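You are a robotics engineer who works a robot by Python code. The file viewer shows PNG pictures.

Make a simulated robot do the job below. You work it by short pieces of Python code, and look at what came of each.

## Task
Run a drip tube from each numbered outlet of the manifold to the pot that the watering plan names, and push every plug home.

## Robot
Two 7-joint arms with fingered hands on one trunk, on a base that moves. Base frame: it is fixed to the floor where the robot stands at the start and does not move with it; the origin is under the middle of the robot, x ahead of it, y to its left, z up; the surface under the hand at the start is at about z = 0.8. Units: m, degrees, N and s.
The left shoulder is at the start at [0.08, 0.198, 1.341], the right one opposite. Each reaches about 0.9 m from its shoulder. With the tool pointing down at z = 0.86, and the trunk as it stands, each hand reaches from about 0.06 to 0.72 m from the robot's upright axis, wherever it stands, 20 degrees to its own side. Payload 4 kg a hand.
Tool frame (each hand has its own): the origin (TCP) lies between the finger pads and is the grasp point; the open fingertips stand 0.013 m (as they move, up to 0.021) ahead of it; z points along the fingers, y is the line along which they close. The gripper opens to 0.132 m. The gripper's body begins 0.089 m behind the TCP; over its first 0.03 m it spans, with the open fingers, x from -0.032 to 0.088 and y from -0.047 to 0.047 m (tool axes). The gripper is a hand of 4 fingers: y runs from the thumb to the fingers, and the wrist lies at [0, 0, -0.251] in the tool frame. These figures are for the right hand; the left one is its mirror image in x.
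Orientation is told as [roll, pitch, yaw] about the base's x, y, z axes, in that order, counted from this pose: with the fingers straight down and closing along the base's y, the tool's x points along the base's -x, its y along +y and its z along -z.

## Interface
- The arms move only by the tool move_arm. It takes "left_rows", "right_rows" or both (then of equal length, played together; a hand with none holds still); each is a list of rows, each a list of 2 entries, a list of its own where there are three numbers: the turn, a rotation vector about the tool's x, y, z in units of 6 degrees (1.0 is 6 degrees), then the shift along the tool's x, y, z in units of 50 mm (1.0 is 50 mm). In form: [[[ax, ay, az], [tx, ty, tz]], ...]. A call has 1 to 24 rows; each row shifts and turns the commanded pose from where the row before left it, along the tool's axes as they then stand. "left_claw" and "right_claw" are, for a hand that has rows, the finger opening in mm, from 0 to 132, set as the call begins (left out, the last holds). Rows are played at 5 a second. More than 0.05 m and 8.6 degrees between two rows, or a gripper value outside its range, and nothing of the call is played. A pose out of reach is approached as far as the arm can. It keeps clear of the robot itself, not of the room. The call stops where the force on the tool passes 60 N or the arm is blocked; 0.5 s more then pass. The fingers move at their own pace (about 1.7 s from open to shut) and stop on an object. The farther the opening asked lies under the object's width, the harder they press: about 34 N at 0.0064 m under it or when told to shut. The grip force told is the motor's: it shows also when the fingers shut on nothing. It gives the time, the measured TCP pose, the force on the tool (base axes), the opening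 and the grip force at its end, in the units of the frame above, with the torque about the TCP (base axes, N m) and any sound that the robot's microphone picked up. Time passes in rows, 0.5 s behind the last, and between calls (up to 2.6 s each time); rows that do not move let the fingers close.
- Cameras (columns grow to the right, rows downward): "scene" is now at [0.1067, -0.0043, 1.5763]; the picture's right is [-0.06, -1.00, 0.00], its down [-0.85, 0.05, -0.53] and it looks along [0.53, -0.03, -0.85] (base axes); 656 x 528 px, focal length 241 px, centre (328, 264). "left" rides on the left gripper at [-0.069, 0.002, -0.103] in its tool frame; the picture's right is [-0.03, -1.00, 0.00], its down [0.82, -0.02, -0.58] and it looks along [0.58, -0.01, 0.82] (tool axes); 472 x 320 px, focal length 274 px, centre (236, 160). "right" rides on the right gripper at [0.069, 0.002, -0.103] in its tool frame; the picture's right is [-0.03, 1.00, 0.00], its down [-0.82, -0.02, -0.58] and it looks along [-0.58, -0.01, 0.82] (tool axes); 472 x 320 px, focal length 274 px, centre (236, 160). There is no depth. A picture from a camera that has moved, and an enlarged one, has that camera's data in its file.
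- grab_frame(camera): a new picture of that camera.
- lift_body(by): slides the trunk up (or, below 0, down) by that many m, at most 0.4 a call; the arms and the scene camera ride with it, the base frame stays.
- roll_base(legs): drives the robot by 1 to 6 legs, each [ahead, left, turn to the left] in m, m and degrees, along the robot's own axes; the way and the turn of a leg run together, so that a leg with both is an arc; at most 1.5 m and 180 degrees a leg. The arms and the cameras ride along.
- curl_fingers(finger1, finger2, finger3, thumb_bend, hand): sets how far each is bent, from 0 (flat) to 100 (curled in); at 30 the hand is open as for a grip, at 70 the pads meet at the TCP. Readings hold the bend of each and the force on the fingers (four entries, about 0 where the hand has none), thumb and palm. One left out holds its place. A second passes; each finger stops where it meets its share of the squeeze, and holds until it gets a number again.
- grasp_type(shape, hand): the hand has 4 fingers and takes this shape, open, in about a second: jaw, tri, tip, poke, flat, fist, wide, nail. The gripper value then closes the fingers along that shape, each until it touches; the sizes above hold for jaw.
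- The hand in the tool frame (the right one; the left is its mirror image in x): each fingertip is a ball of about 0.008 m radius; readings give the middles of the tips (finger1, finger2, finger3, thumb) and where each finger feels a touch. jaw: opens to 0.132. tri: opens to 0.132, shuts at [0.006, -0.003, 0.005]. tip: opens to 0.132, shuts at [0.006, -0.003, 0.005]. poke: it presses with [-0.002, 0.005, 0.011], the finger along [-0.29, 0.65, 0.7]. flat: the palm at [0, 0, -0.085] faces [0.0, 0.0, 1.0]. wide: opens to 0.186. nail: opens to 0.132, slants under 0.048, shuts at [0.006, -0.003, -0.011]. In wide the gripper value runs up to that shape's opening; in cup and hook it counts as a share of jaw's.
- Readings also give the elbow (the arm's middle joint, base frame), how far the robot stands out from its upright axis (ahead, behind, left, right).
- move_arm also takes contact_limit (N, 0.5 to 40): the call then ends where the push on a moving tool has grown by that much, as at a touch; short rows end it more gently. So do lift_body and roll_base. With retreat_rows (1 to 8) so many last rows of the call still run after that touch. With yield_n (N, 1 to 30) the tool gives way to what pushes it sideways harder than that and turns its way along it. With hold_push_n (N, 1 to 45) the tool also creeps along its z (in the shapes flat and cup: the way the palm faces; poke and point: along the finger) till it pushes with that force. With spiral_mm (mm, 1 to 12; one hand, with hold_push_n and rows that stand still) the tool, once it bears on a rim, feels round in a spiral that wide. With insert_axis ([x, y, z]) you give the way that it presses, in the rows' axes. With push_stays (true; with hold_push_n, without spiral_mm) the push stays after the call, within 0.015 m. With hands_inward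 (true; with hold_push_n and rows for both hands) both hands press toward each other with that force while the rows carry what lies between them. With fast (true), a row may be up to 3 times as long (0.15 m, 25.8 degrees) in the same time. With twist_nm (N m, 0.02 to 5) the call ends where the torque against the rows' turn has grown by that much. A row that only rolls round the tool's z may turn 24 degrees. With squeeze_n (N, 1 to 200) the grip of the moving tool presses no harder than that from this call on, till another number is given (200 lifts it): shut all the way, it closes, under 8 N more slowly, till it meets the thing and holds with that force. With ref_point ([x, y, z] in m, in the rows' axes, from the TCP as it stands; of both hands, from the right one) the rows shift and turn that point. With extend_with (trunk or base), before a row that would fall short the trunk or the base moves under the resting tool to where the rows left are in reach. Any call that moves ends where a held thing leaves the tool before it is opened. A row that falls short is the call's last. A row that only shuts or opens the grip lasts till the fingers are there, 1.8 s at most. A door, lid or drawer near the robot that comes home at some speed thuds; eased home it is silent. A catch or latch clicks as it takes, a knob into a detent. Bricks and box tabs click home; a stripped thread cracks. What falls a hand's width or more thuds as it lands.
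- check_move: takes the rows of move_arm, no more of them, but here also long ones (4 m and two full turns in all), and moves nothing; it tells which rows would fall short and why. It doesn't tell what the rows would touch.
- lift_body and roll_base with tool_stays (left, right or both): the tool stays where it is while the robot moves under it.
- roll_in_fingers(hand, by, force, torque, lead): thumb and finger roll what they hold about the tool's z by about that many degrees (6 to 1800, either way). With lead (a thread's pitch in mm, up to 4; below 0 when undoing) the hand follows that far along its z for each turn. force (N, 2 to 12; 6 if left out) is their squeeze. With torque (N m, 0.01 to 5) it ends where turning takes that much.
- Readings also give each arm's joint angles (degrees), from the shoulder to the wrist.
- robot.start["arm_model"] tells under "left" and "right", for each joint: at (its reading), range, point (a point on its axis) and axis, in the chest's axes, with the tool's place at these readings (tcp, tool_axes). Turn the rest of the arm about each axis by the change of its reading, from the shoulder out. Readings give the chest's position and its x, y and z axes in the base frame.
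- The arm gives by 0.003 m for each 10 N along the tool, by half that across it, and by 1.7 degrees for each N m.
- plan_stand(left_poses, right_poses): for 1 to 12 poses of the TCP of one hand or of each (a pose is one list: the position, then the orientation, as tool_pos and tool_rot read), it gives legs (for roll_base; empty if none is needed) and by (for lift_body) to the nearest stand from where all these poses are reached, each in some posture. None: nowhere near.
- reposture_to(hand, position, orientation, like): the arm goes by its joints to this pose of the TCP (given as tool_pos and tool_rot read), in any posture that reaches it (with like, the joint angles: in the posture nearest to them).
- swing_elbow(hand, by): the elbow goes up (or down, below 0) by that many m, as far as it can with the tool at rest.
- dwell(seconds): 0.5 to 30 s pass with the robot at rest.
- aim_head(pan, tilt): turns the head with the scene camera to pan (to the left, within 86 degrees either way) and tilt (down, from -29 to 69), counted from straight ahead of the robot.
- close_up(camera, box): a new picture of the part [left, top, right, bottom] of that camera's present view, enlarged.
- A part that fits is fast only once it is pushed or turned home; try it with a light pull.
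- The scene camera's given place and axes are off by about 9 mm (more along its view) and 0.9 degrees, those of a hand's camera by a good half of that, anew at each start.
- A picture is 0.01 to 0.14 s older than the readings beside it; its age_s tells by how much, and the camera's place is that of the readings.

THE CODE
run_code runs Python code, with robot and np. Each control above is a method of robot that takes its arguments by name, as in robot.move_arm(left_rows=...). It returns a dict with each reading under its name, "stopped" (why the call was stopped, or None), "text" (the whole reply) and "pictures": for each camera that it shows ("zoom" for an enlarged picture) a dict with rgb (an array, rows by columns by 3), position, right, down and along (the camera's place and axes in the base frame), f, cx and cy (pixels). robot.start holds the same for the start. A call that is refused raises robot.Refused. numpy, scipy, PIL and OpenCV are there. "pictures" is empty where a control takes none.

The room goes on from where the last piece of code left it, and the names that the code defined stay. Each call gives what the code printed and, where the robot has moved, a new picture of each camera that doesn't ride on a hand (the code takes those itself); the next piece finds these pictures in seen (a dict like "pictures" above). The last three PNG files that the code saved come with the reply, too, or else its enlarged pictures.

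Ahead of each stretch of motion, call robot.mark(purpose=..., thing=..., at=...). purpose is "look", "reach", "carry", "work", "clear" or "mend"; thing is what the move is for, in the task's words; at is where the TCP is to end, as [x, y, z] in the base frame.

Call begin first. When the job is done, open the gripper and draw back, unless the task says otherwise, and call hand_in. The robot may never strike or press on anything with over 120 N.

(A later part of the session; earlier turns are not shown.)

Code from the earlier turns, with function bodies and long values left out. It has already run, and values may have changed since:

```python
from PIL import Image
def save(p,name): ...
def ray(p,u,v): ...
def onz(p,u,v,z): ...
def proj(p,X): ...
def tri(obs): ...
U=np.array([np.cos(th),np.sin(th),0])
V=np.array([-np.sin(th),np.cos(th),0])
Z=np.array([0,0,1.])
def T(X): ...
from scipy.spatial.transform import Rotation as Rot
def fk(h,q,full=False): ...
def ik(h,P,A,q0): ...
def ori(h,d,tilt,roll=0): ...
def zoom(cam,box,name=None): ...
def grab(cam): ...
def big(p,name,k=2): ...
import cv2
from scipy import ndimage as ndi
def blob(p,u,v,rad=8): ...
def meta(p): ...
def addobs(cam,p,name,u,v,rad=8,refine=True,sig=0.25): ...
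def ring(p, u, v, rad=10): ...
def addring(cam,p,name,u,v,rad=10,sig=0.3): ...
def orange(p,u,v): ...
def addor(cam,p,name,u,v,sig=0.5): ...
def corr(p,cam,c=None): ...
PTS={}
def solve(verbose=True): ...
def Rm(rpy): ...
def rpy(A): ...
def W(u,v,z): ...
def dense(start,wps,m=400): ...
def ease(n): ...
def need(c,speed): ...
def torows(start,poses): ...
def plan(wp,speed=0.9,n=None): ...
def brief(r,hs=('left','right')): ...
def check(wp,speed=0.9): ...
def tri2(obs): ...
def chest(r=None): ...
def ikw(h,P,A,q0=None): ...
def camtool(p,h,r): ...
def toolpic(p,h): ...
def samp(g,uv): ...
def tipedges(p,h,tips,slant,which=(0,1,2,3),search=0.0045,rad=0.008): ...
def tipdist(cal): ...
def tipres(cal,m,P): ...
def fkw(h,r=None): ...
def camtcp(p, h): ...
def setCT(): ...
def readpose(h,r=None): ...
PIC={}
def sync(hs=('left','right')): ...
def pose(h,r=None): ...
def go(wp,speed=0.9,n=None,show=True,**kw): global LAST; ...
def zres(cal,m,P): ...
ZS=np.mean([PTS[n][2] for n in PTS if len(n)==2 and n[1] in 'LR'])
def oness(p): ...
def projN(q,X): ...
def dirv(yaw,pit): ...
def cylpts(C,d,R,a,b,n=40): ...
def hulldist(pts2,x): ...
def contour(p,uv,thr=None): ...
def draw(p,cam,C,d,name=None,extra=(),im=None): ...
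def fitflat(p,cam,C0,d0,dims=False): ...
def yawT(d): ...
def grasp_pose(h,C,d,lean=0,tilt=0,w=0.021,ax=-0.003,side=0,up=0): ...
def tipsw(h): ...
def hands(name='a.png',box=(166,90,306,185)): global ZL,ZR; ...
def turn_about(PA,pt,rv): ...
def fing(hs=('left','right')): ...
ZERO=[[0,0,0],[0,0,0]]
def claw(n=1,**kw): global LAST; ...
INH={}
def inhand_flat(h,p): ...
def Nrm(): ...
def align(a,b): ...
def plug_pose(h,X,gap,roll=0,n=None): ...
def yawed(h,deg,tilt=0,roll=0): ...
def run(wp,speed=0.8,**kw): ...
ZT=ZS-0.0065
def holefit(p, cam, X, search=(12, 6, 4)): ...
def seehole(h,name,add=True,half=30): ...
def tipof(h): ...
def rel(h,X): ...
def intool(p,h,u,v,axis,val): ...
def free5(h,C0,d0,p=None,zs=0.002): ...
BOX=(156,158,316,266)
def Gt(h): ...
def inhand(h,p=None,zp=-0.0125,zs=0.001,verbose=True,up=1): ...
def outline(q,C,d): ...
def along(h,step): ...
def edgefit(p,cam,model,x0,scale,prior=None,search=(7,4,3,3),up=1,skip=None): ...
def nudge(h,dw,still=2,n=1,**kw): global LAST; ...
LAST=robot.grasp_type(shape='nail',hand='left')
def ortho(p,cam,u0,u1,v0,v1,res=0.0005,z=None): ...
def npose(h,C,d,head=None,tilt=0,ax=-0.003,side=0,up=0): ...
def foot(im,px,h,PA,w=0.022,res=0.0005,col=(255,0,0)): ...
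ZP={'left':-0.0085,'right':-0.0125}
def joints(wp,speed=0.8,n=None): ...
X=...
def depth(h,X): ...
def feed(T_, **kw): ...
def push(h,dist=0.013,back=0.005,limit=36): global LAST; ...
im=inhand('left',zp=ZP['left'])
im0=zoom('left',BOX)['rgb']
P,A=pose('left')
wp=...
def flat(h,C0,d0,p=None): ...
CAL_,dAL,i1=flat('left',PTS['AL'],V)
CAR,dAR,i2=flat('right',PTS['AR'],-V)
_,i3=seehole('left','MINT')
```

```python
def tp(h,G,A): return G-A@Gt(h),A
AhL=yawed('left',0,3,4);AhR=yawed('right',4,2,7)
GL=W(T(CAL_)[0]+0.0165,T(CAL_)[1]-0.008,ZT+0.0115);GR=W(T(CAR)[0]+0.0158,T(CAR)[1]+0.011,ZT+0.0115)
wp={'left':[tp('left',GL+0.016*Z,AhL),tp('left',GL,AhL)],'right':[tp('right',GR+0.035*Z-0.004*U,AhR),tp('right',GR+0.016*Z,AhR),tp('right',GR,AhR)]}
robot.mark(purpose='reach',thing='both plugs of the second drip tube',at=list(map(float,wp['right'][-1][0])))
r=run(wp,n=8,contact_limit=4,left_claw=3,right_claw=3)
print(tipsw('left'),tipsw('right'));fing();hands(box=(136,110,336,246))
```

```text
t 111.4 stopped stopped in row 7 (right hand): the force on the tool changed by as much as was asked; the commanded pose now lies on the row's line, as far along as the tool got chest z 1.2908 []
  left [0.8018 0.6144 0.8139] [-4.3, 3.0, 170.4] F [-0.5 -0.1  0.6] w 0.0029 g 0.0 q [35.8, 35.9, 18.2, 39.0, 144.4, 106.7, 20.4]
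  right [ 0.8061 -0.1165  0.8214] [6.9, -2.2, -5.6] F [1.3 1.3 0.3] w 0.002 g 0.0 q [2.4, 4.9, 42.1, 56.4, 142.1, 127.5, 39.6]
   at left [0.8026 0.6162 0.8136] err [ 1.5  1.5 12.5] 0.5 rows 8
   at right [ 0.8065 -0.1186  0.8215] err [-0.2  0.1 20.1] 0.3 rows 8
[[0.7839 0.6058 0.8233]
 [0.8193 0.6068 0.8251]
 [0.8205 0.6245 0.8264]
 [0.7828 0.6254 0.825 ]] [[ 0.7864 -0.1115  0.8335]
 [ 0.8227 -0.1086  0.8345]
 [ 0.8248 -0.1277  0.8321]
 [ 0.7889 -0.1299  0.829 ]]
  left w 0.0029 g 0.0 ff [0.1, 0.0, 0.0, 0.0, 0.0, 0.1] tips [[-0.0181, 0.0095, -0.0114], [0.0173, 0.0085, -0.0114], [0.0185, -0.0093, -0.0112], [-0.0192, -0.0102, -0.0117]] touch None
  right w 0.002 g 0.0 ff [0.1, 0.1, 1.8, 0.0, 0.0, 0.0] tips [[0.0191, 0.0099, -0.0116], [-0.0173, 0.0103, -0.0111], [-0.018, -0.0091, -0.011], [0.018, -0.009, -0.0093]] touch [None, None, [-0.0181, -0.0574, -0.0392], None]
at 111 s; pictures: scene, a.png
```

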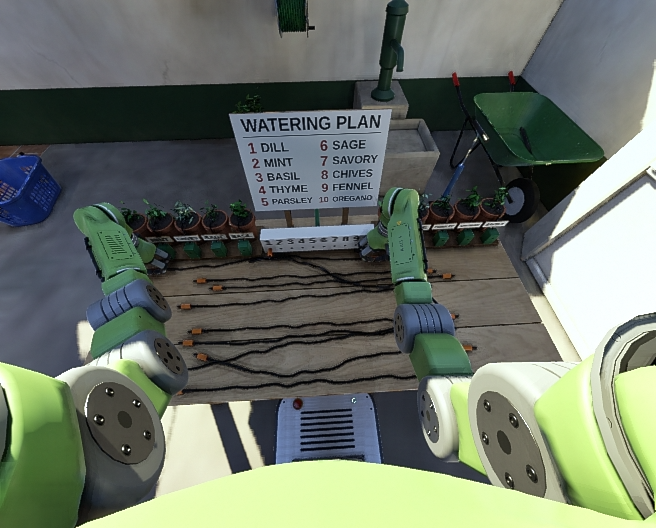

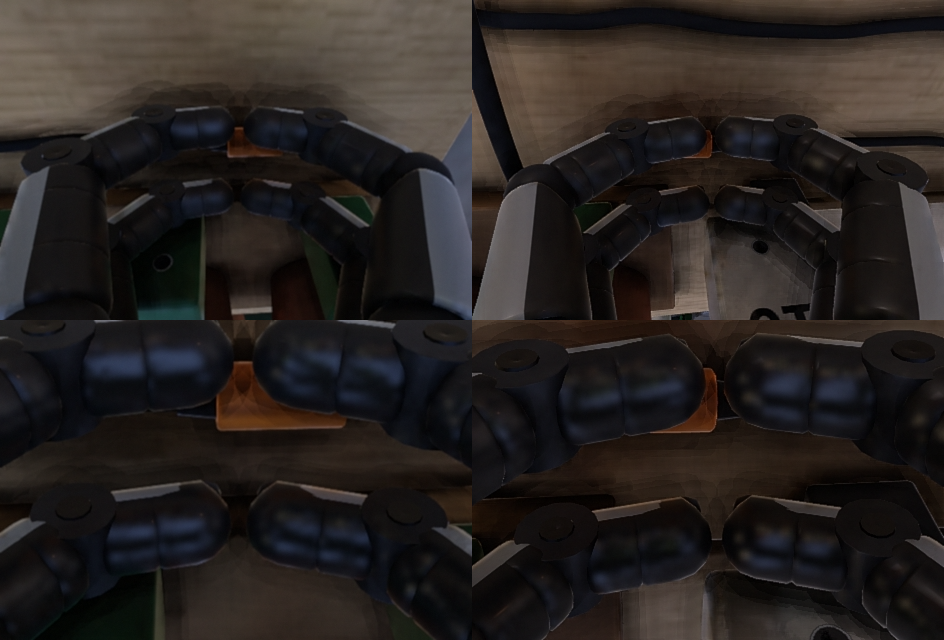

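```python
AhR=yawed('right',4,2,-8);GR=GR+0.002*V
wp={'left':[tp('left',GL,AhL)],'right':[tp('right',GR+0.018*Z,yawed('right',4,2,-2)),tp('right',GR,AhR)]}
r=run(wp,n=5,contact_limit=4);print(tipsw('left'),tipsw('right'));fing()
if not r['stopped']:
    e={'left':[tp('left',GL-0.044*U,yawed('left',-4,1,3))],'right':[tp('right',GR-0.050*U-0.001*Z,yawed('right',6,0,-5))]}
    robot.mark(purpose='work',thing='both plugs of the second drip tube, drawn clear of the sockets',at=list(map(float,e['right'][-1][0])))
    r=run(e,n=5);print(tipsw('left'),tipsw('right'));fing()
hands(box=(136,110,336,246))
```

```text
t 113.8 stopped None chest z 1.2908 []
  left [0.8006 0.6149 0.802 ] [-3.7, 3.0, 170.4] F [ 0.  -0.2  0.1] w 0.0029 g 0.2 q [36.1, 36.6, 16.4, 38.1, 145.9, 104.5, 21.2]
  right [ 0.8072 -0.1176  0.8023] [-7.9, -1.6, -5.5] F [ 0.1  0.3 -0.4] w 0.0026 g 0.1 q [-5.5, 5.4, 40.0, 55.3, 129.5, 122.7, 47.5]
   at left [0.7989 0.6144 0.8018] err [-2.1 -0.3  0.7] 0.1 rows 5
   at right [ 0.8066 -0.1191  0.8032] err [-0.3  0.6  1.7] 0.2 rows 5
[[0.7803 0.6042 0.8115]
 [0.8156 0.6052 0.8134]
 [0.8168 0.6229 0.8145]
 [0.7791 0.6239 0.8131]] [[ 0.7864 -0.1091  0.8127]
 [ 0.8227 -0.1061  0.8133]
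 [ 0.8247 -0.1269  0.8162]
 [ 0.7889 -0.128   0.8131]]
  left w 0.0029 g 0.2 ff [0.0, 0.1, 0.0, 0.0, 0.1, 0.1] tips [[-0.0181, 0.0095, -0.0114], [0.0173, 0.0085, -0.0114], [0.0185, -0.0093, -0.0112], [-0.0192, -0.0102, -0.0117]] touch None
  right w 0.0026 g 0.1 ff [0.0, 0.0, 0.0, 0.0, 0.0, 0.1] tips [[0.0191, 0.0099, -0.0116], [-0.0173, 0.0103, -0.0111], [-0.0178, -0.0108, -0.011], [0.018, -0.009, -0.0093]] touch None
t 115.0 stopped None chest z 1.2913 []
  left [0.7572 0.6168 0.8022] [-3.0, 1.5, 166.2] F [-0.1 -0.5  0.6] w 0.003 g 0.2 q [38.9, 27.0, 23.9, 44.1, 142.4, 112.2, 10.2]
  right [ 0.7553 -0.1191  0.8012] [-4.6, 0.2, -3.6] F [ 0.1 -0.2  0.1] w 0.0028 g 0.0 q [-4.1, -6.1, 46.5, 62.7, 128.8, 129.0, 40.5]
   at left [0.7573 0.6168 0.8039] err [0.6 1.1 2.2] 0.5 rows 5
   at right [ 0.7555 -0.1194  0.8025] err [-1.1  0.2  1.5] 0.3 rows 5
[[0.7382 0.608  0.8143]
 [0.7744 0.6055 0.815 ]
 [0.7761 0.6241 0.816 ]
 [0.7385 0.6277 0.8156]] [[ 0.7353 -0.1107  0.8133]
 [ 0.7724 -0.1075  0.8114]
 [ 0.7742 -0.1273  0.8143]
 [ 0.7384 -0.1295  0.8125]]
  left w 0.003 g 0.2 ff [0.0, 0.1, 0.0, 0.0, 0.0, 0.0] tips [[-0.0181, 0.0095, -0.0114], [0.0182, 0.0094, -0.0111], [0.0185, -0.0093, -0.0112], [-0.0192, -0.0102, -0.0117]] touch None
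  right w 0.0028 g 0.0 ff [0.0, 0.0, 0.0, 0.0, 0.0, 0.0] tips [[0.0191, 0.0099, -0.0116], [-0.0181, 0.0093, -0.0097], [-0.0178, -0.0108, -0.011], [0.018, -0.009, -0.0093]] touch None
at 115 s; pictures: scene, a.png
```

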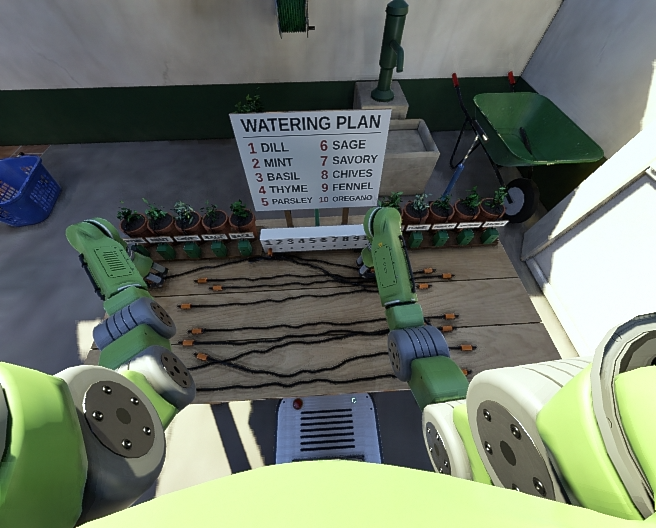

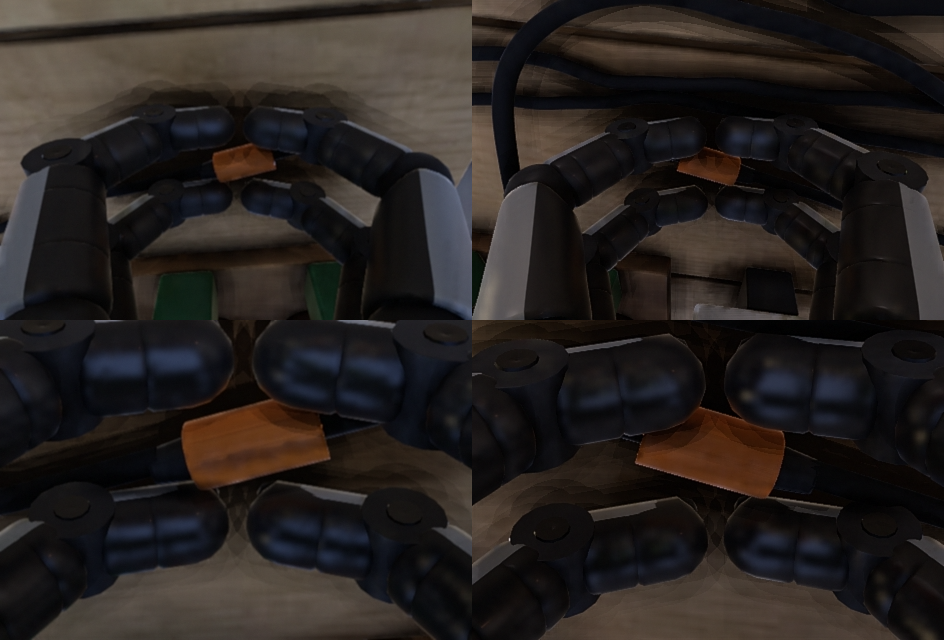

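```python
def hd(deg): return np.cos(np.radians(deg))*U+np.sin(np.radians(deg))*V
cl=corr(PIC['left'],'left');cr=corr(PIC['right'],'right')
CAL_,dAL,i1=flat('left',onz(cl,244,162,ZS),hd(98));CAR,dAR,i2=flat('right',onz(cr,237,166,ZS),hd(-100))
gL=npose('left',CAL_,dAL,head=94,tilt=-1,ax=-0.004);gR=npose('right',CAR,dAR,head=-94,tilt=-1,ax=-0.004)
PL_,AL_=pose('left');PR_,AR_=pose('right')
wp={'left':[(PL_+0.018*Z-0.001*U,AL_),(W(0.75,0.608,0.83),yawed('left',45)),(gL[0]+0.022*Z,gL[1])],
    'right':[(PR_+0.018*Z-0.001*U,AR_),(W(0.748,-0.105,0.832),yawed('right',-45)),(gR[0]+0.022*Z,gR[1])]}
joints(wp,0.9)
robot.mark(purpose='reach',thing='both plugs of the second drip tube',at=list(map(float,gL[0])))
r=run(wp,0.9,left_claw=20,right_claw=20)
CAL_,dAL,i1=flat('left',CAL_,dAL);CAR,dAR,i2=flat('right',CAR,dAR)
Image.fromarray(np.vstack([np.hstack([PIC['left']['rgb'],PIC['right']['rgb']]),np.hstack([i1,i2])])).save('a.png')
```

```text
plug left [0.76   0.6191 0.808 ] 102.5 (178, 60, 0.53)
  plug right [ 0.7553 -0.1194  0.808 ] -101.1 (164, 53, 0.41)
  left 15 rows; max err 0.0 min q [ 38.  27.  13.  44. 136. 112.   7.] max q [ 39.  33.  24.  55. 142. 125. 103.] max step [ 0.  4.  9. 11.  5.  8.  8.]
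  right 15 rows; max err 0.0 min q [ -4. -12.  38.  53. 129. 128.  40.] max q [ -3.  -1.  62.  71. 132. 138. 135.] max step [ 0.  5. 13.  9.  1.  2.  8.]
t 118.7 stopped None chest z 1.2913 []
  left [0.7624 0.5961 0.8181] [-0.3, -1.3, -95.6] F [ 0.  -0.6 -0.5] w 0.0193 g 0.1 q [37.9, 32.2, 15.6, 50.5, 138.4, 123.0, 103.7]
  right [ 0.7576 -0.0966  0.8182] [-0.4, 0.9, -103.7] F [-0.2  0.1 -0.3] w 0.0189 g 0.0 q [-3.7, 2.5, 30.6, 76.7, 125.7, 141.9, 132.6]
   at left [0.7621 0.5966 0.8185] err [-0.  -0.5 -1.8] 0.5 rows 15
   at right [ 0.7581 -0.0975  0.818 ] err [ 0.8 -0.1 -2.3] 0.5 rows 15
  plug left [0.7614 0.6184 0.808 ] 104.3 (155, 57, 0.43)
  plug right [ 0.7568 -0.1193  0.808 ] -104.2 (154, 39, 0.32)
at 119 s; pictures: scene, a.png
```

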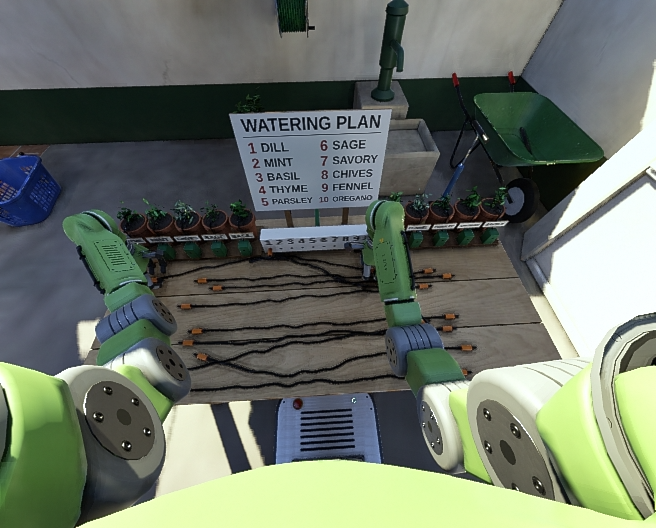

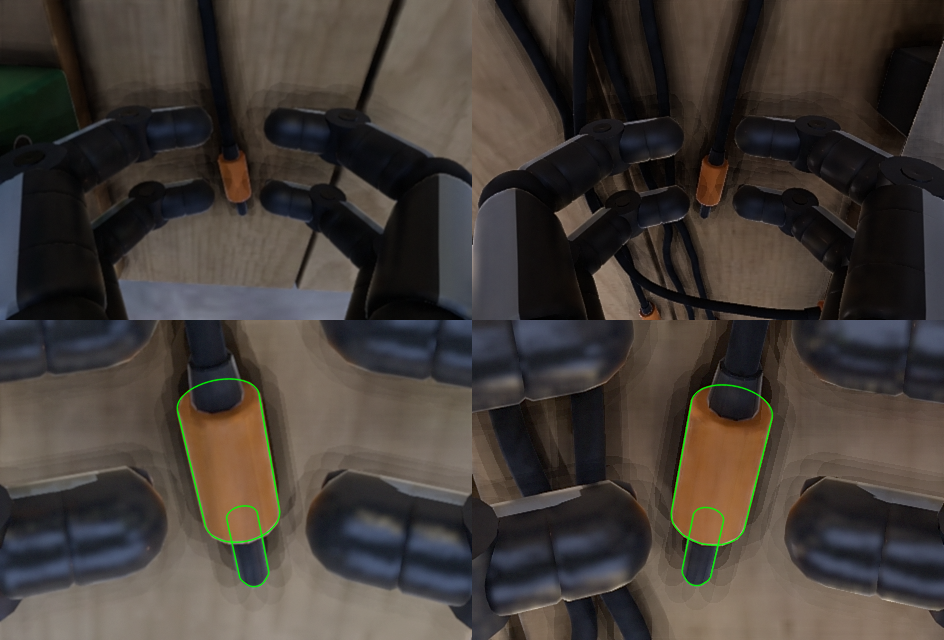

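```python
def touchz(h):
    t=[x for x in (LAST.get(h+'_touch') or [])[1:3] if x is not None and abs(x[1])<0.012]
    return float(np.mean([x[2] for x in t])) if t else None
def gripcheck(hs=('left','right'),name='a.png'):
    ims=[]
    for h in hs:
        z=touchz(h);ZP[h]=-0.0105 if z is None else z;print(' ',h,'ff',LAST[h+'_finger forces'][:4],'g',LAST[h+'_grasp_force'],'touch z',z,'tips',[t[1:] for t in LAST[h+'_fingertips'][1:3]])
        ims.append(np.vstack([PIC[h]['rgb'],inhand(h,zp=ZP[h])]))
    Image.fromarray(np.hstack(ims)).save(name)
gL=npose('left',CAL_,dAL,head=95,tilt=-1,ax=-0.004,side=0.001,up=-0.0005);gR=npose('right',CAR,dAR,head=-99,tilt=-1,ax=-0.004,up=-0.001)
r=run({'left':[gL],'right':[gR]},n=5,contact_limit=5);print(tipsw('left')[1:3,2],tipsw('right')[1:3,2]);fing()
if max(tipsw('left')[1:3,2].mean(),tipsw('right')[1:3,2].mean())<0.8112:
    r=claw(n=3,left=0,right=0,squeeze_n=32);brief(r);gripcheck()
else: hands(box=BOX)
```

```text
t 120.5 stopped stopped in row 5 (right hand): the force on the tool changed by as much as was asked; the commanded pose now lies on the row's line, as far along as the tool got chest z 1.2913 []
  left [0.7627 0.5961 0.7974] [0.2, -1.0, -94.7] F [-0.5  0.5  0.4] w 0.0192 g 0.0 q [37.8, 32.9, 12.7, 49.7, 141.4, 117.6, 107.7]
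  right [ 0.7599 -0.0974  0.8   ] [0.3, 1.0, -108.7] F [-1.3 -0.7  2.9] w 0.0196 g 0.0 q [-3.6, 4.1, 25.6, 77.7, 130.1, 135.8, 142.1]
   at left [0.7627 0.5952 0.797 ] err [-0.3 -0.9 -0.8] 0.2 rows 5
   at right [ 0.7605 -0.0983  0.8003] err [-0.1 -0.9  2.9] 0.3 rows 5
[0.8081 0.8078] [0.8101 0.8111]
  left w 0.0192 g 0.0 ff [0.1, 0.1, 0.6, 0.0, 0.0, 0.1] tips [[-0.0178, 0.0185, -0.0111], [0.0182, 0.0183, -0.0115], [0.0173, -0.0181, -0.0112], [-0.019, -0.019, -0.0107]] touch [None, None, [0.0196, -0.0161, -0.0033], None]
  right w 0.0196 g 0.0 ff [0.0, 0.1, 0.0, 0.1, 0.0, 0.0] tips [[0.0176, 0.0177, -0.0108], [-0.0176, 0.0177, -0.0101], [-0.0186, -0.0178, -0.0112], [0.0183, -0.0184, -0.0113]] touch None
t 122.4 stopped None chest z 1.2913 []
  left [0.7627 0.596  0.7977] [0.2, -1.0, -94.7] F [ 0.7 -0.3 -0.3] w 0.0035 g 32.4 q [37.8, 32.8, 12.7, 49.8, 141.3, 117.8, 107.7]
  right [ 0.7602 -0.0965  0.7986] [0.1, 0.8, -108.3] F [-1.2  0.5  2.9] w 0.0022 g 32.1 q [-3.8, 4.2, 25.6, 77.4, 130.0, 135.8, 141.7]
  left ff [0.0, 26.9, 26.7, 0.0] g 32.4 touch z -0.0123 tips [[0.0114, -0.0115], [-0.0115, -0.0128]]
  left in hand: ahead,y,z mm [ 21.7  -0.1 -11.1] yaw,nose-down deg [-1.5 -1.8] (140, 47, 0.47)
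  right ff [0.2, 25.4, 26.0, 0.1] g 32.1 touch z -0.0069 tips [[0.0109, -0.0126], [-0.0138, -0.0118]]
  right in hand: ahead,y,z mm [23.5 -1.1 -9.2] yaw,nose-down deg [ 0.7 -3.3] (122, 53, 0.32)
at 122 s; pictures: scene, a.png
```

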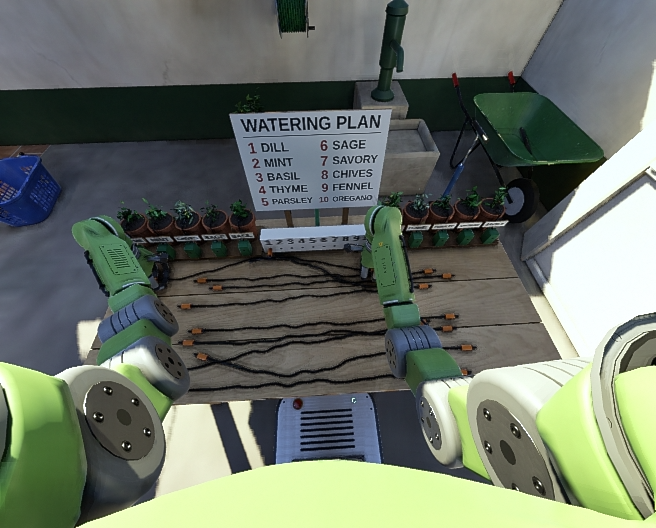

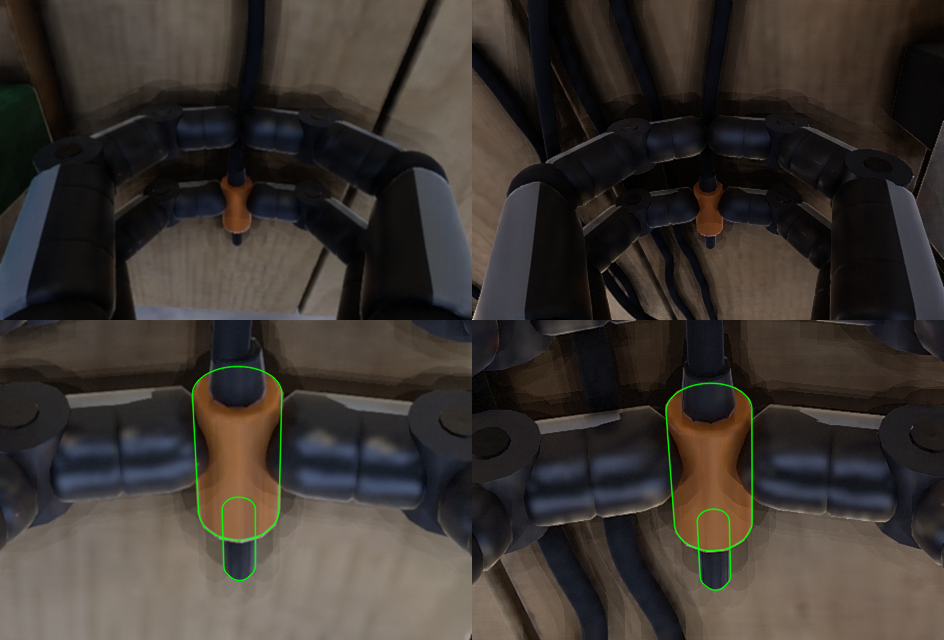

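```python
ZP={'left':-0.011,'right':-0.0092}
ROLL={'left':8,'right':17}
pL=plug_pose('left',PTS['MINT'],0.014,ROLL['left']);pR=plug_pose('right',PTS['o2'],0.014,ROLL['right'])
PL_,AL_=pose('left');PR_,AR_=pose('right')
wp={'left':[(PL_+0.022*Z-0.004*U,AL_),(W(0.735,0.585,0.85),yawed('left',50,0,3)),(W(0.745,0.575,0.848),yawed('left',10,0,7)),pL],
    'right':[(PR_+0.025*Z-0.003*U,AR_),(W(0.71,-0.03,0.865),yawed('right',-65,4,2)),(W(0.675,0.11,0.865),yawed('right',-25,5,10)),(W(0.715,0.183,0.85),yawed('right',-4,1,16)),pR]}
joints(wp,0.8)
robot.mark(purpose='carry',thing='drip tube from outlet 2 to the MINT pot',at=list(map(float,pR[0])))
r=run(wp,0.8)
def aim(names,name='a.png'):
    ims=[];out={}
    for h,n in names.items():
        print(' ',h,'ff',LAST[h+'_finger forces'][:4],'touch z',touchz(h))
        i1=inhand(h,zp=ZP[h]);X,i2=seehole(h,n)
        if X is not None: rel(h,X)
        out[h]=X;ims.append(np.hstack([PIC[h]['rgb'],i1,i2]))
    Image.fromarray(np.vstack(ims)).save(name);return out
if r and not r['stopped']: HX=aim({'left':'MINT','right':'o2'})
```

```text
left 18 rows; max err 0.0 min q [ 32.  12.  12.  42. 130. 118.  14.] max q [ 38.  33.  46.  54. 141. 128. 108.] max step [1. 4. 7. 4. 3. 6. 7.]
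  right 18 rows; max err 0.0 min q [-35. -22.  10.  64. 123. 124.  79.] max q [ -4.  29.  64.  85. 153. 140. 142.] max step [ 3. 12. 16.  9.  5.  4.  6.]
t 126.5 stopped None chest z 1.2908 []
  left [0.7667 0.5812 0.8407] [-8.2, -1.9, 169.8] F [-0.9 -0.1 -0.6] w 0.0029 g 31.7 q [32.2, 20.7, 32.9, 48.5, 129.4, 122.8, 13.2]
  right [0.7677 0.195  0.8435] [17.6, 3.3, -8.9] F [-0.8 -0.7  0.1] w 0.0005 g 32.0 q [-28.8, 22.5, 23.0, 58.8, 155.4, 121.6, 80.1]
   at left [0.7665 0.5817 0.8422] err [-1.5  0.2  1.4] 0.5 rows 18
   at right [0.7682 0.1938 0.8434] err [-0.  -1.8  0.5] 0.6 rows 18
  left ff [0.1, 27.1, 27.8, 0.1] touch z -0.01165
  left in hand: ahead,y,z mm [ 22.   -0.2 -10.8] yaw,nose-down deg [-1.3 -2.4] (128, 55, 0.57)
  hole MINT offset left,up, radius mm [ 1.06 -0.62  3.5 ] 40 0.23
  tip in, left, up mm [-15.2  -0.7   2.1] yaw,up deg [-0.1  0.6]
  right ff [0.0, 29.3, 29.7, 0.1] touch z -0.0084
  right in hand: ahead,y,z mm [23.  -0.8 -9.7] yaw,nose-down deg [ 0.9 -1.6] (118, 49, 0.44)
  hole o2 offset left,up, radius mm [-2.12  1.22  3.49] 40 0.21
  tip in, left, up mm [-14.6   0.6  -0.8] yaw,up deg [ 0.6 -1.4]
at 127 s; pictures: scene, a.png
```

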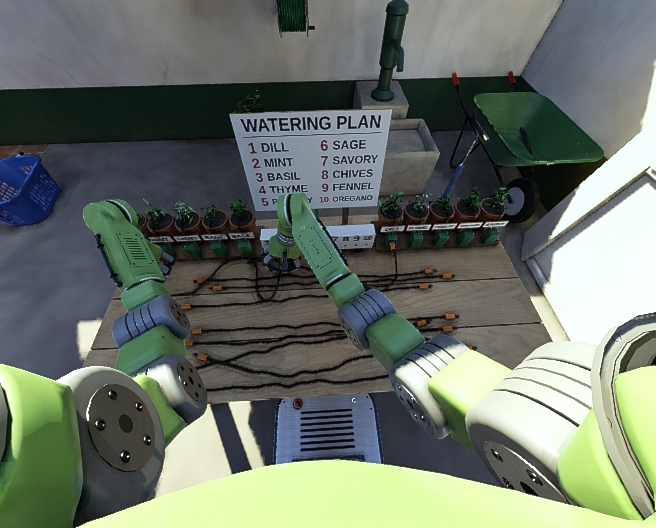

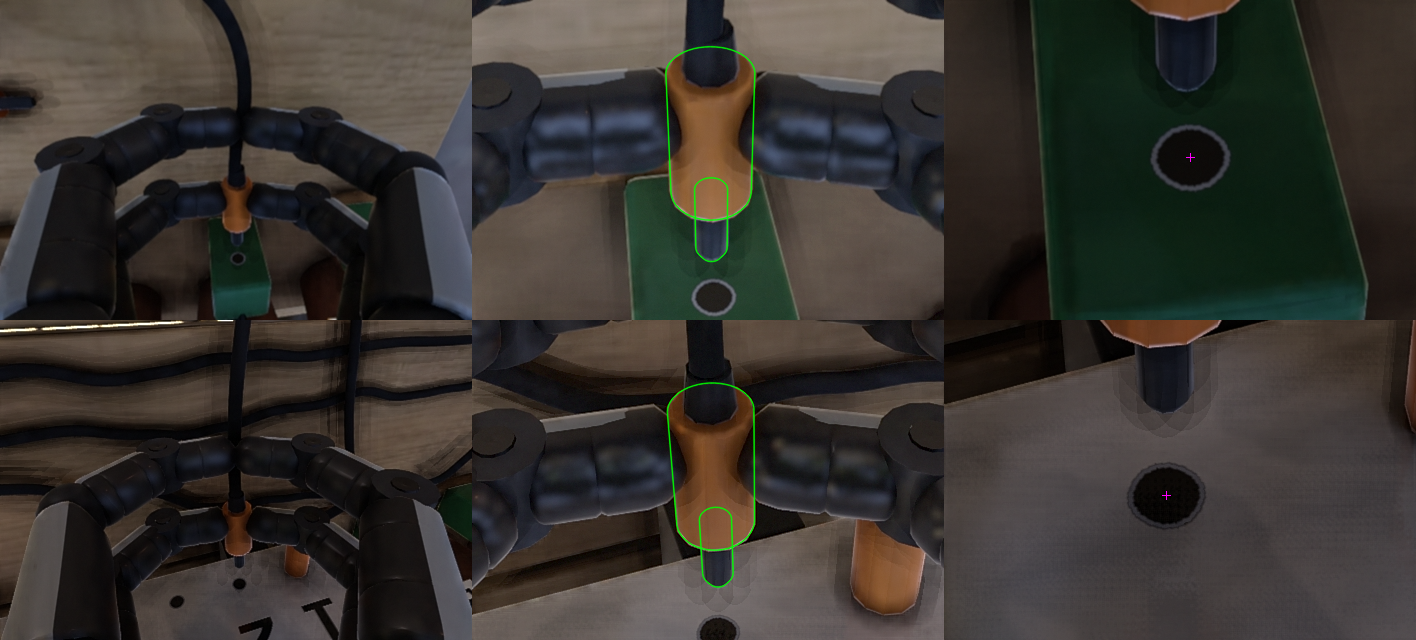

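```python
def insert(names,HX,name='a.png',dist=0.013,back=0.010):
    h0=list(names)[-1]
    robot.mark(purpose='work',thing='plugs into '+' and '.join(('outlet '+n[1:]) if n[0]=='o' else 'the %s socket'%n for n in names.values()),at=list(map(float,plug_pose(h0,HX[h0],-0.0156,ROLL[h0])[0])))
    r=feed({h:(HX[h],ROLL[h]) for h in names});ims={h:[zoom(h,BOX)['rgb']] for h in names};ok={}
    for h in names:
        if depth(h,HX[h])>0.0055: ok[h]=push(h,dist+max(0,0.009-depth(h,HX[h])),back)
        else: ok[h]=None;print('  ',h,'did not enter')
    for h in names:
        keep=INH[h];ims[h].append(inhand(h,zp=ZP[h]));rel(h,HX[h]);ims[h].append(zoom(h,BOX)['rgb']);INH[h]=keep
    Image.fromarray(np.vstack([np.hstack(v) for v in ims.values()])).save(name);return ok
ok=insert({'left':'MINT','right':'o2'},HX);print(ok);brief(LAST)
```

```text
left fed to 9.5 mm, F [-2.6  0.2  1.2] None
  right fed to 10.0 mm, F [-3.9 -1.8 -0.5] None
  left t 130.6 heard snap stopped None moved [ 6.9 -0.9 -0.5] F [ 3.5  0.6 -0.1] ff [0.0, 27.8, 28.5, 0.0]
  right t 132.8 heard snap stopped None moved [ 6.3  0.2 -1.6] F [ 2.5  0.6 -1.5] ff [0.0, 30.4, 30.1, 0.1]
  left in hand: ahead,y,z mm [23.7 -0.1 -8.8] yaw,nose-down deg [-1.  -9.4] (133, 11, 0.78)
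  tip in, left, up mm [16.9 -0.1  3.2] yaw,up deg [-1.4  6.8]
  right in hand: ahead,y,z mm [23.  -0.9 -8.9] yaw,nose-down deg [ 0.9 -2.1] (118, 0, 0.35)
  tip in, left, up mm [16.6  2.  -1.1] yaw,up deg [-0.   0.6]
{'left': 'snap', 'right': 'snap'}
t 132.8 stopped None chest z 1.2902 []
  left [0.7969 0.5815 0.8413] [-8.0, -2.6, 169.9] F [ 3.1 -2.   1. ] w 0.0025 g 32.7 q [30.6, 29.8, 26.4, 42.4, 131.6, 118.8, 17.4]
  right [0.7988 0.1959 0.8436] [16.9, 1.8, -9.5] F [ 2.5  0.6 -1.5] w 0.0006 g 32.0 q [-27.9, 28.5, 19.6, 53.8, 156.7, 116.7, 81.1]
at 133 s; pictures: scene, a.png
```

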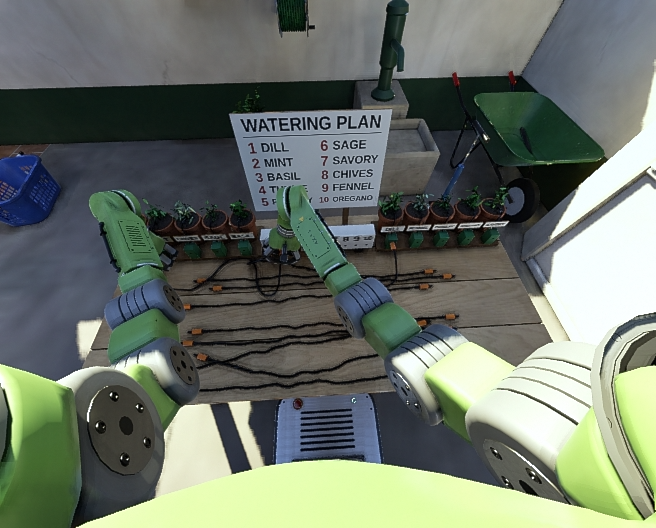

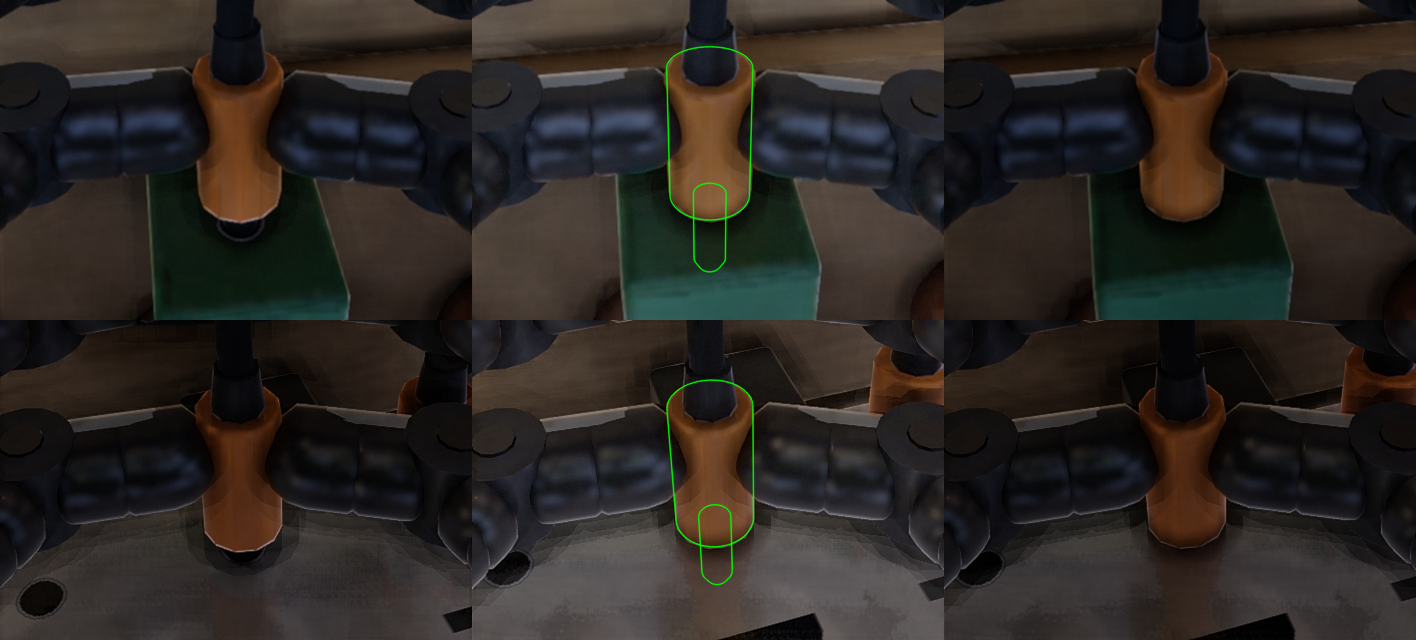

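```python
def tablemap(name='b.png',u0=0.39,u1=0.87,v0=-0.62,v1=0.76,res=0.001):
    S=corr(grab('scene'),'scene');out=None;ims=[];nv=5
    us=np.arange(u1,u0,-res);vs=np.arange(v1,v0,-res);uu,vv=np.meshgrid(us,vs,indexing='ij');X=(uu[...,None]*U+vv[...,None]*V+(ZT+0.005)*Z).reshape(-1,3)
    x=projN(S,X);out=np.zeros(uu.shape+(3,),np.uint8);lo=np.maximum(np.floor(x.min(0)),0);hi=np.minimum(np.ceil(x.max(0)),[656,528])
    w,hh=164,132
    for a in np.arange(lo[0],hi[0],w-4):
        for b in np.arange(lo[1],hi[1],hh-4):
            a2=min(a,656-w);b2=min(b,528-hh);p=zoom('scene',[a2,b2,a2+w,b2+hh]);y=projN(corr(p,'scene'),X).reshape(uu.shape+(2,))-0.5
            m=(y[...,0]>1)&(y[...,0]<654)&(y[...,1]>1)&(y[...,1]<526)
            out[m]=cv2.remap(p['rgb'],y[...,0].astype(np.float32),y[...,1].astype(np.float32),cv2.INTER_LINEAR)[m]
    global MAP,MAPPX,PLUGS
    a=out.astype(float);m=(a[...,0]-a[...,2]>50)&(a[...,0]>1.4*a[...,1]);lab,n=ndi.label(m);PLUGS=[]
    px=lambda t:(int(round((v1-t[1])/res)),int(round((u1-t[0])/res)))
    im=(255*(out/255.)**0.75).astype(np.uint8)
    for i in range(1,n+1):
        yy,xx=np.nonzero(lab==i)
        if len(yy)*res*res>60e-6:
            c=np.array([u1-yy.mean()*res,v1-xx.mean()*res]);ev,evec=np.linalg.eigh(np.cov(np.c_[-yy,-xx].T));ang=np.degrees(np.arctan2(evec[1,1],evec[0,1]))%180
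            if c[0]<0.82: PLUGS.append((round(c[0],4),round(c[1],4),round(ang),int(len(yy)*res*res*1e6)))
    for u in np.arange(0.4,u1,0.05): cv2.putText(im,'-%.2f'%u,(0,px((u,0))[1]+3),0,0.4,(255,255,0),1)
    for v in np.arange(np.ceil(v0*10)/10,v1,0.1): cv2.putText(im,'%.1f'%v,(px((0,v))[0]-10,im.shape[0]-10),0,0.4,(255,255,0),1);cv2.line(im,(px((0,v))[0],im.shape[0]-7),(px((0,v))[0],im.shape[0]),(255,255,0))
    MAP,MAPPX=im,px;Image.fromarray(im).save(name);print([tuple(map(float,p)) for p in PLUGS])
tablemap()
```

```text
[(0.7521, 0.4599, 100.0, 271.0), (0.746, -0.3019, 97.0, 357.0), (0.7244, -0.3589, 94.0, 382.0), (0.7204, 0.4008, 86.0, 380.0), (0.6908, -0.2718, 96.0, 358.0), (0.6627, 0.4837, 68.0, 258.0), (0.586, -0.3248, 92.0, 340.0), (0.5821, 0.4355, 88.0, 351.0), (0.5712, -0.2334, 95.0, 330.0), (0.5494, 0.454, 83.0, 361.0), (0.5087, 0.4047, 73.0, 344.0)]
at 133 s; pictures: b.png
```

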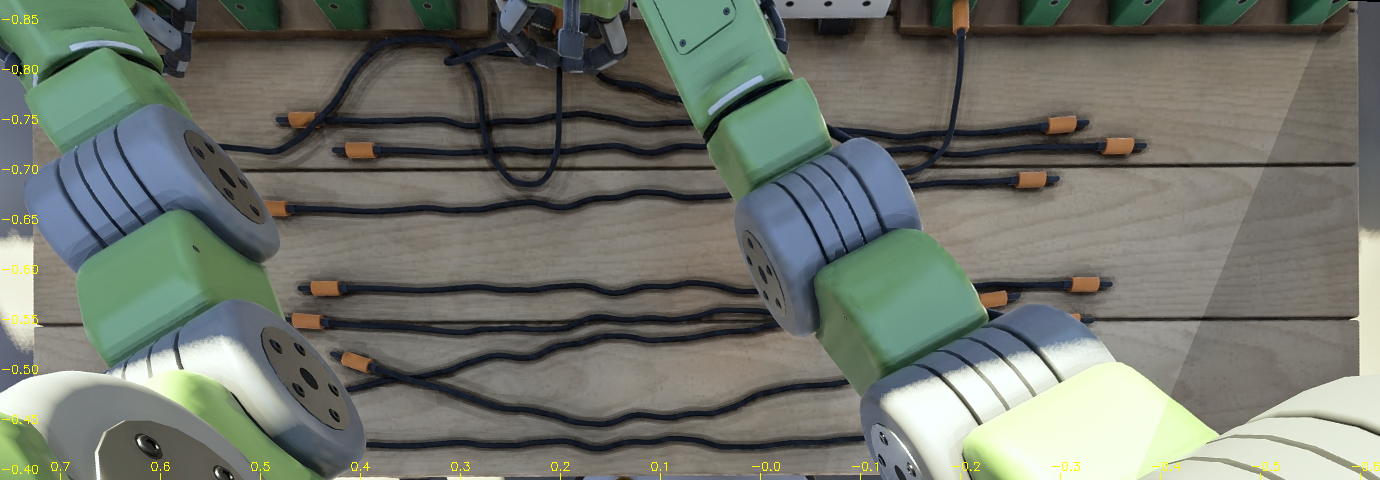

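```python
def go(wp,speed=0.9,n=None,show=True,pre=0,**kw):
    global LAST
    rows,ps=plan(wp,speed,n)
    rows={k:[ZERO]*pre+v for k,v in rows.items()}
    r=robot.move_arm(**rows,**kw);LAST=r;sync()
    if show:
        print('t',r['clock'],'stopped',r['stopped'],'chest z',r['chest position'][2],'heard',r.get('heard'))
        for h in wp:
            P,A=pose(h);print('   at',h,T(P),'err',(T(P-wp[h][-1][0])*1000).round(1),np.degrees(Rot.from_matrix(A@wp[h][-1][1].T).magnitude()).round(1),'rows',len(ps[h]),'F',T(np.array(r[h+'_contact_force'])).round(1))
    return r
def off(h,d=0.024):
    P,A=pose(h);return (P-A[:,2]*d-0.003*U,A)
def up(g,z=0.024): return (g[0]+z*Z,g[1])
def look(CL,dL,CR,dR,name='a.png'):
    a=flat('left',CL,dL);b=flat('right',CR,dR)
    Image.fromarray(np.vstack([np.hstack([PIC['left']['rgb'],PIC['right']['rgb']]),np.hstack([a[2],b[2]])])).save(name);return a[0],a[1],b[0],b[1]
CL,dL,CR,dR=W(0.7195,0.400,ZS),hd(87),W(0.7235,-0.358,ZS),hd(-86)
gL=npose('left',CL,dL,tilt=-1,ax=-0.004);gR=npose('right',CR,dR,head=-80,tilt=-5,ax=-0.004)
wp={'left':[off('left'),(W(0.755,0.53,0.875),yawed('left',20,3,3)),(W(0.725,0.42,0.858),yawed('left',65,2)),up(gL)],
    'right':[off('right'),(W(0.75,0.10,0.878),yawed('right',-10,4,10)),(W(0.725,-0.22,0.868),yawed('right',-58,3)),up(gR)]}
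joints(wp,0.85)
robot.mark(purpose='reach',thing='both plugs of the third drip tube',at=list(map(float,gR[0])))
r=run(wp,0.85,pre=1,left_claw=20,right_claw=20)
if r and not r['stopped']: CL,dL,CR,dR=look(CL,dL,CR,dR);tablemap()
```

```text
left 16 rows; max err 0.0 min q [ 17. -15.  26.  42. 128. 119.  14.] max q [ 31.  30.  65.  63. 132. 136. 111.] max step [ 2.  8. 10.  2.  3.  5.  8.]
  right 16 rows; max err 0.0 min q [-28. -21.  10.  48. 125. 117.  77.] max q [ 30.  32.  67.  70. 157. 139.  92.] max step [ 6. 15. 20. 11.  8.  8.  4.]
t 137.9 stopped None chest z 1.2966 heard None
   at left [0.7172 0.3757 0.8204] err [-1.1 -2.2 -1.9] 0.5 rows 16 F [ 0.6 -0.9  0.1]
   at right [ 0.7167 -0.3365  0.8251] err [-3.3 -1.1  1.5] 0.2 rows 16 F [ 0.1 -0.4 -0.7]
  plug left [0.7201 0.3968 0.808 ] 90.5 (155, 56, 0.35)
  plug right [ 0.724  -0.3567  0.808 ] -89.5 (152, 57, 0.62)
[(0.7465, -0.3021, 99.0, 320.0), (0.7242, -0.3587, 93.0, 280.0), (0.6909, -0.2716, 95.0, 352.0), (0.5712, -0.2329, 97.0, 338.0), (0.4719, 0.5191, 93.0, 352.0)]
at 138 s; pictures: scene, a.png, b.png
```

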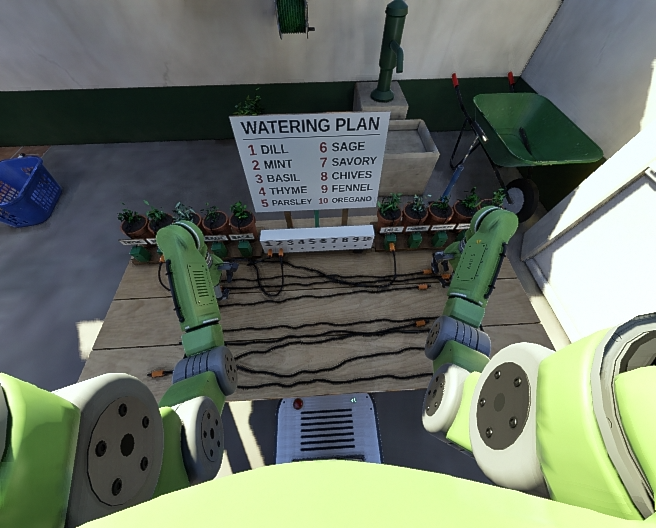

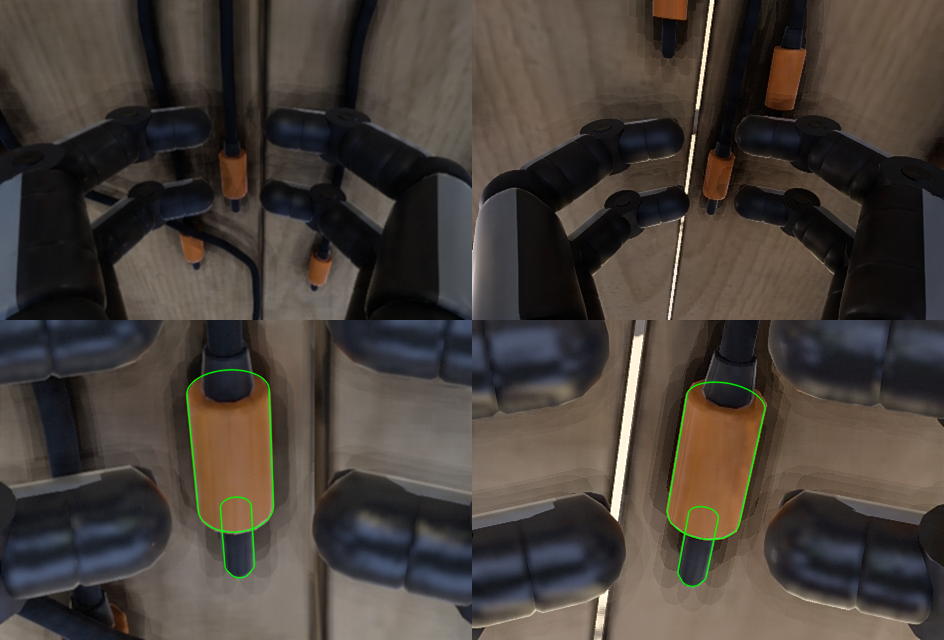

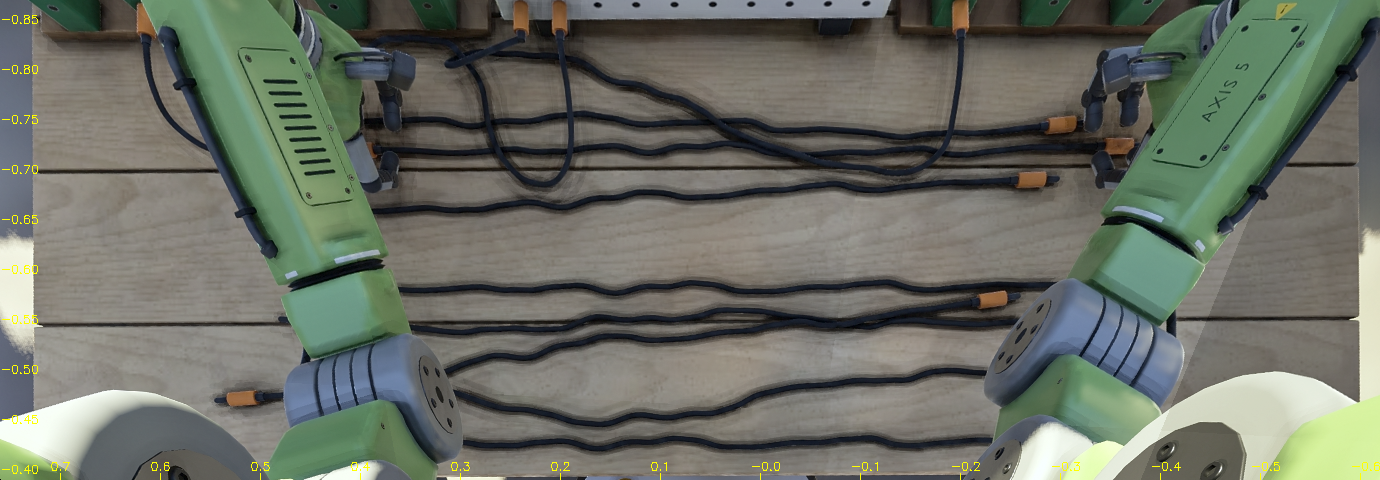

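```python
def pick(G,lim=0.8112):
    r=run({h:[g] for h,g in G.items()},n=5,contact_limit=5)
    if r is None: return False
    zt={h:tipsw(h)[1:3,2] for h in G};print('  tips z',zt,[LAST.get(h+'_touch') for h in G])
    if max(z.mean() for z in zt.values())<lim:
        r=claw(n=3,squeeze_n=32,**{h:0 for h in G})
        for h in G: ZP[h]=float(np.clip(pose(h)[1][:,2]@(pose(h)[0]+pose(h)[1]@Gt(h)-pose(h)[0])+ (pose(h)[0]+pose(h)[1]@Gt(h))[2]-ZS,-0.0135,-0.007))
        ims=[]
        for h in G:
            tz=touchz(h);print(' ',h,'ff',LAST[h+'_finger forces'][:4],'touch z',tz,'table z',round(ZP[h],4),'tips',[t[1:] for t in LAST[h+'_fingertips'][1:3]])
            if tz is not None: ZP[h]=0.5*(ZP[h]+tz)
            ims.append(np.vstack([PIC[h]['rgb'],inhand(h,zp=ZP[h])]));ZP[h]=float(INH[h][0][2])
        Image.fromarray(np.hstack(ims)).save('a.png');return True
    hands(box=BOX);return False
gL=npose('left',CL,dL,head=88,tilt=-1,ax=-0.004,up=-0.0005);gR=npose('right',CR,dR,head=-81,tilt=-5,ax=-0.005,up=-0.0005)
ok=pick({'left':gL,'right':gR});print(ok)
```

```text
t 139.7 stopped stopped in row 5 (right hand): the force on the tool changed by as much as was asked; the commanded pose now lies on the row's line, as far along as the tool got chest z 1.2966 heard None
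   at left [0.718  0.3748 0.8031] err [-1.5  0.2  5.3] 0.4 rows 5 F [ 0.  -1.3  0. ]
   at right [ 0.721  -0.3338  0.8064] err [ 0.  -0.7  7.3] 0.5 rows 5 F [-0.2  0.1  1.4]
  tips z {'left': array([0.8138, 0.8142]), 'right': array([0.815 , 0.8159])} [None, [[0.0182, 0.0293, -0.0073], None, None, None]]
False
at 140 s; pictures: scene, a.png
```

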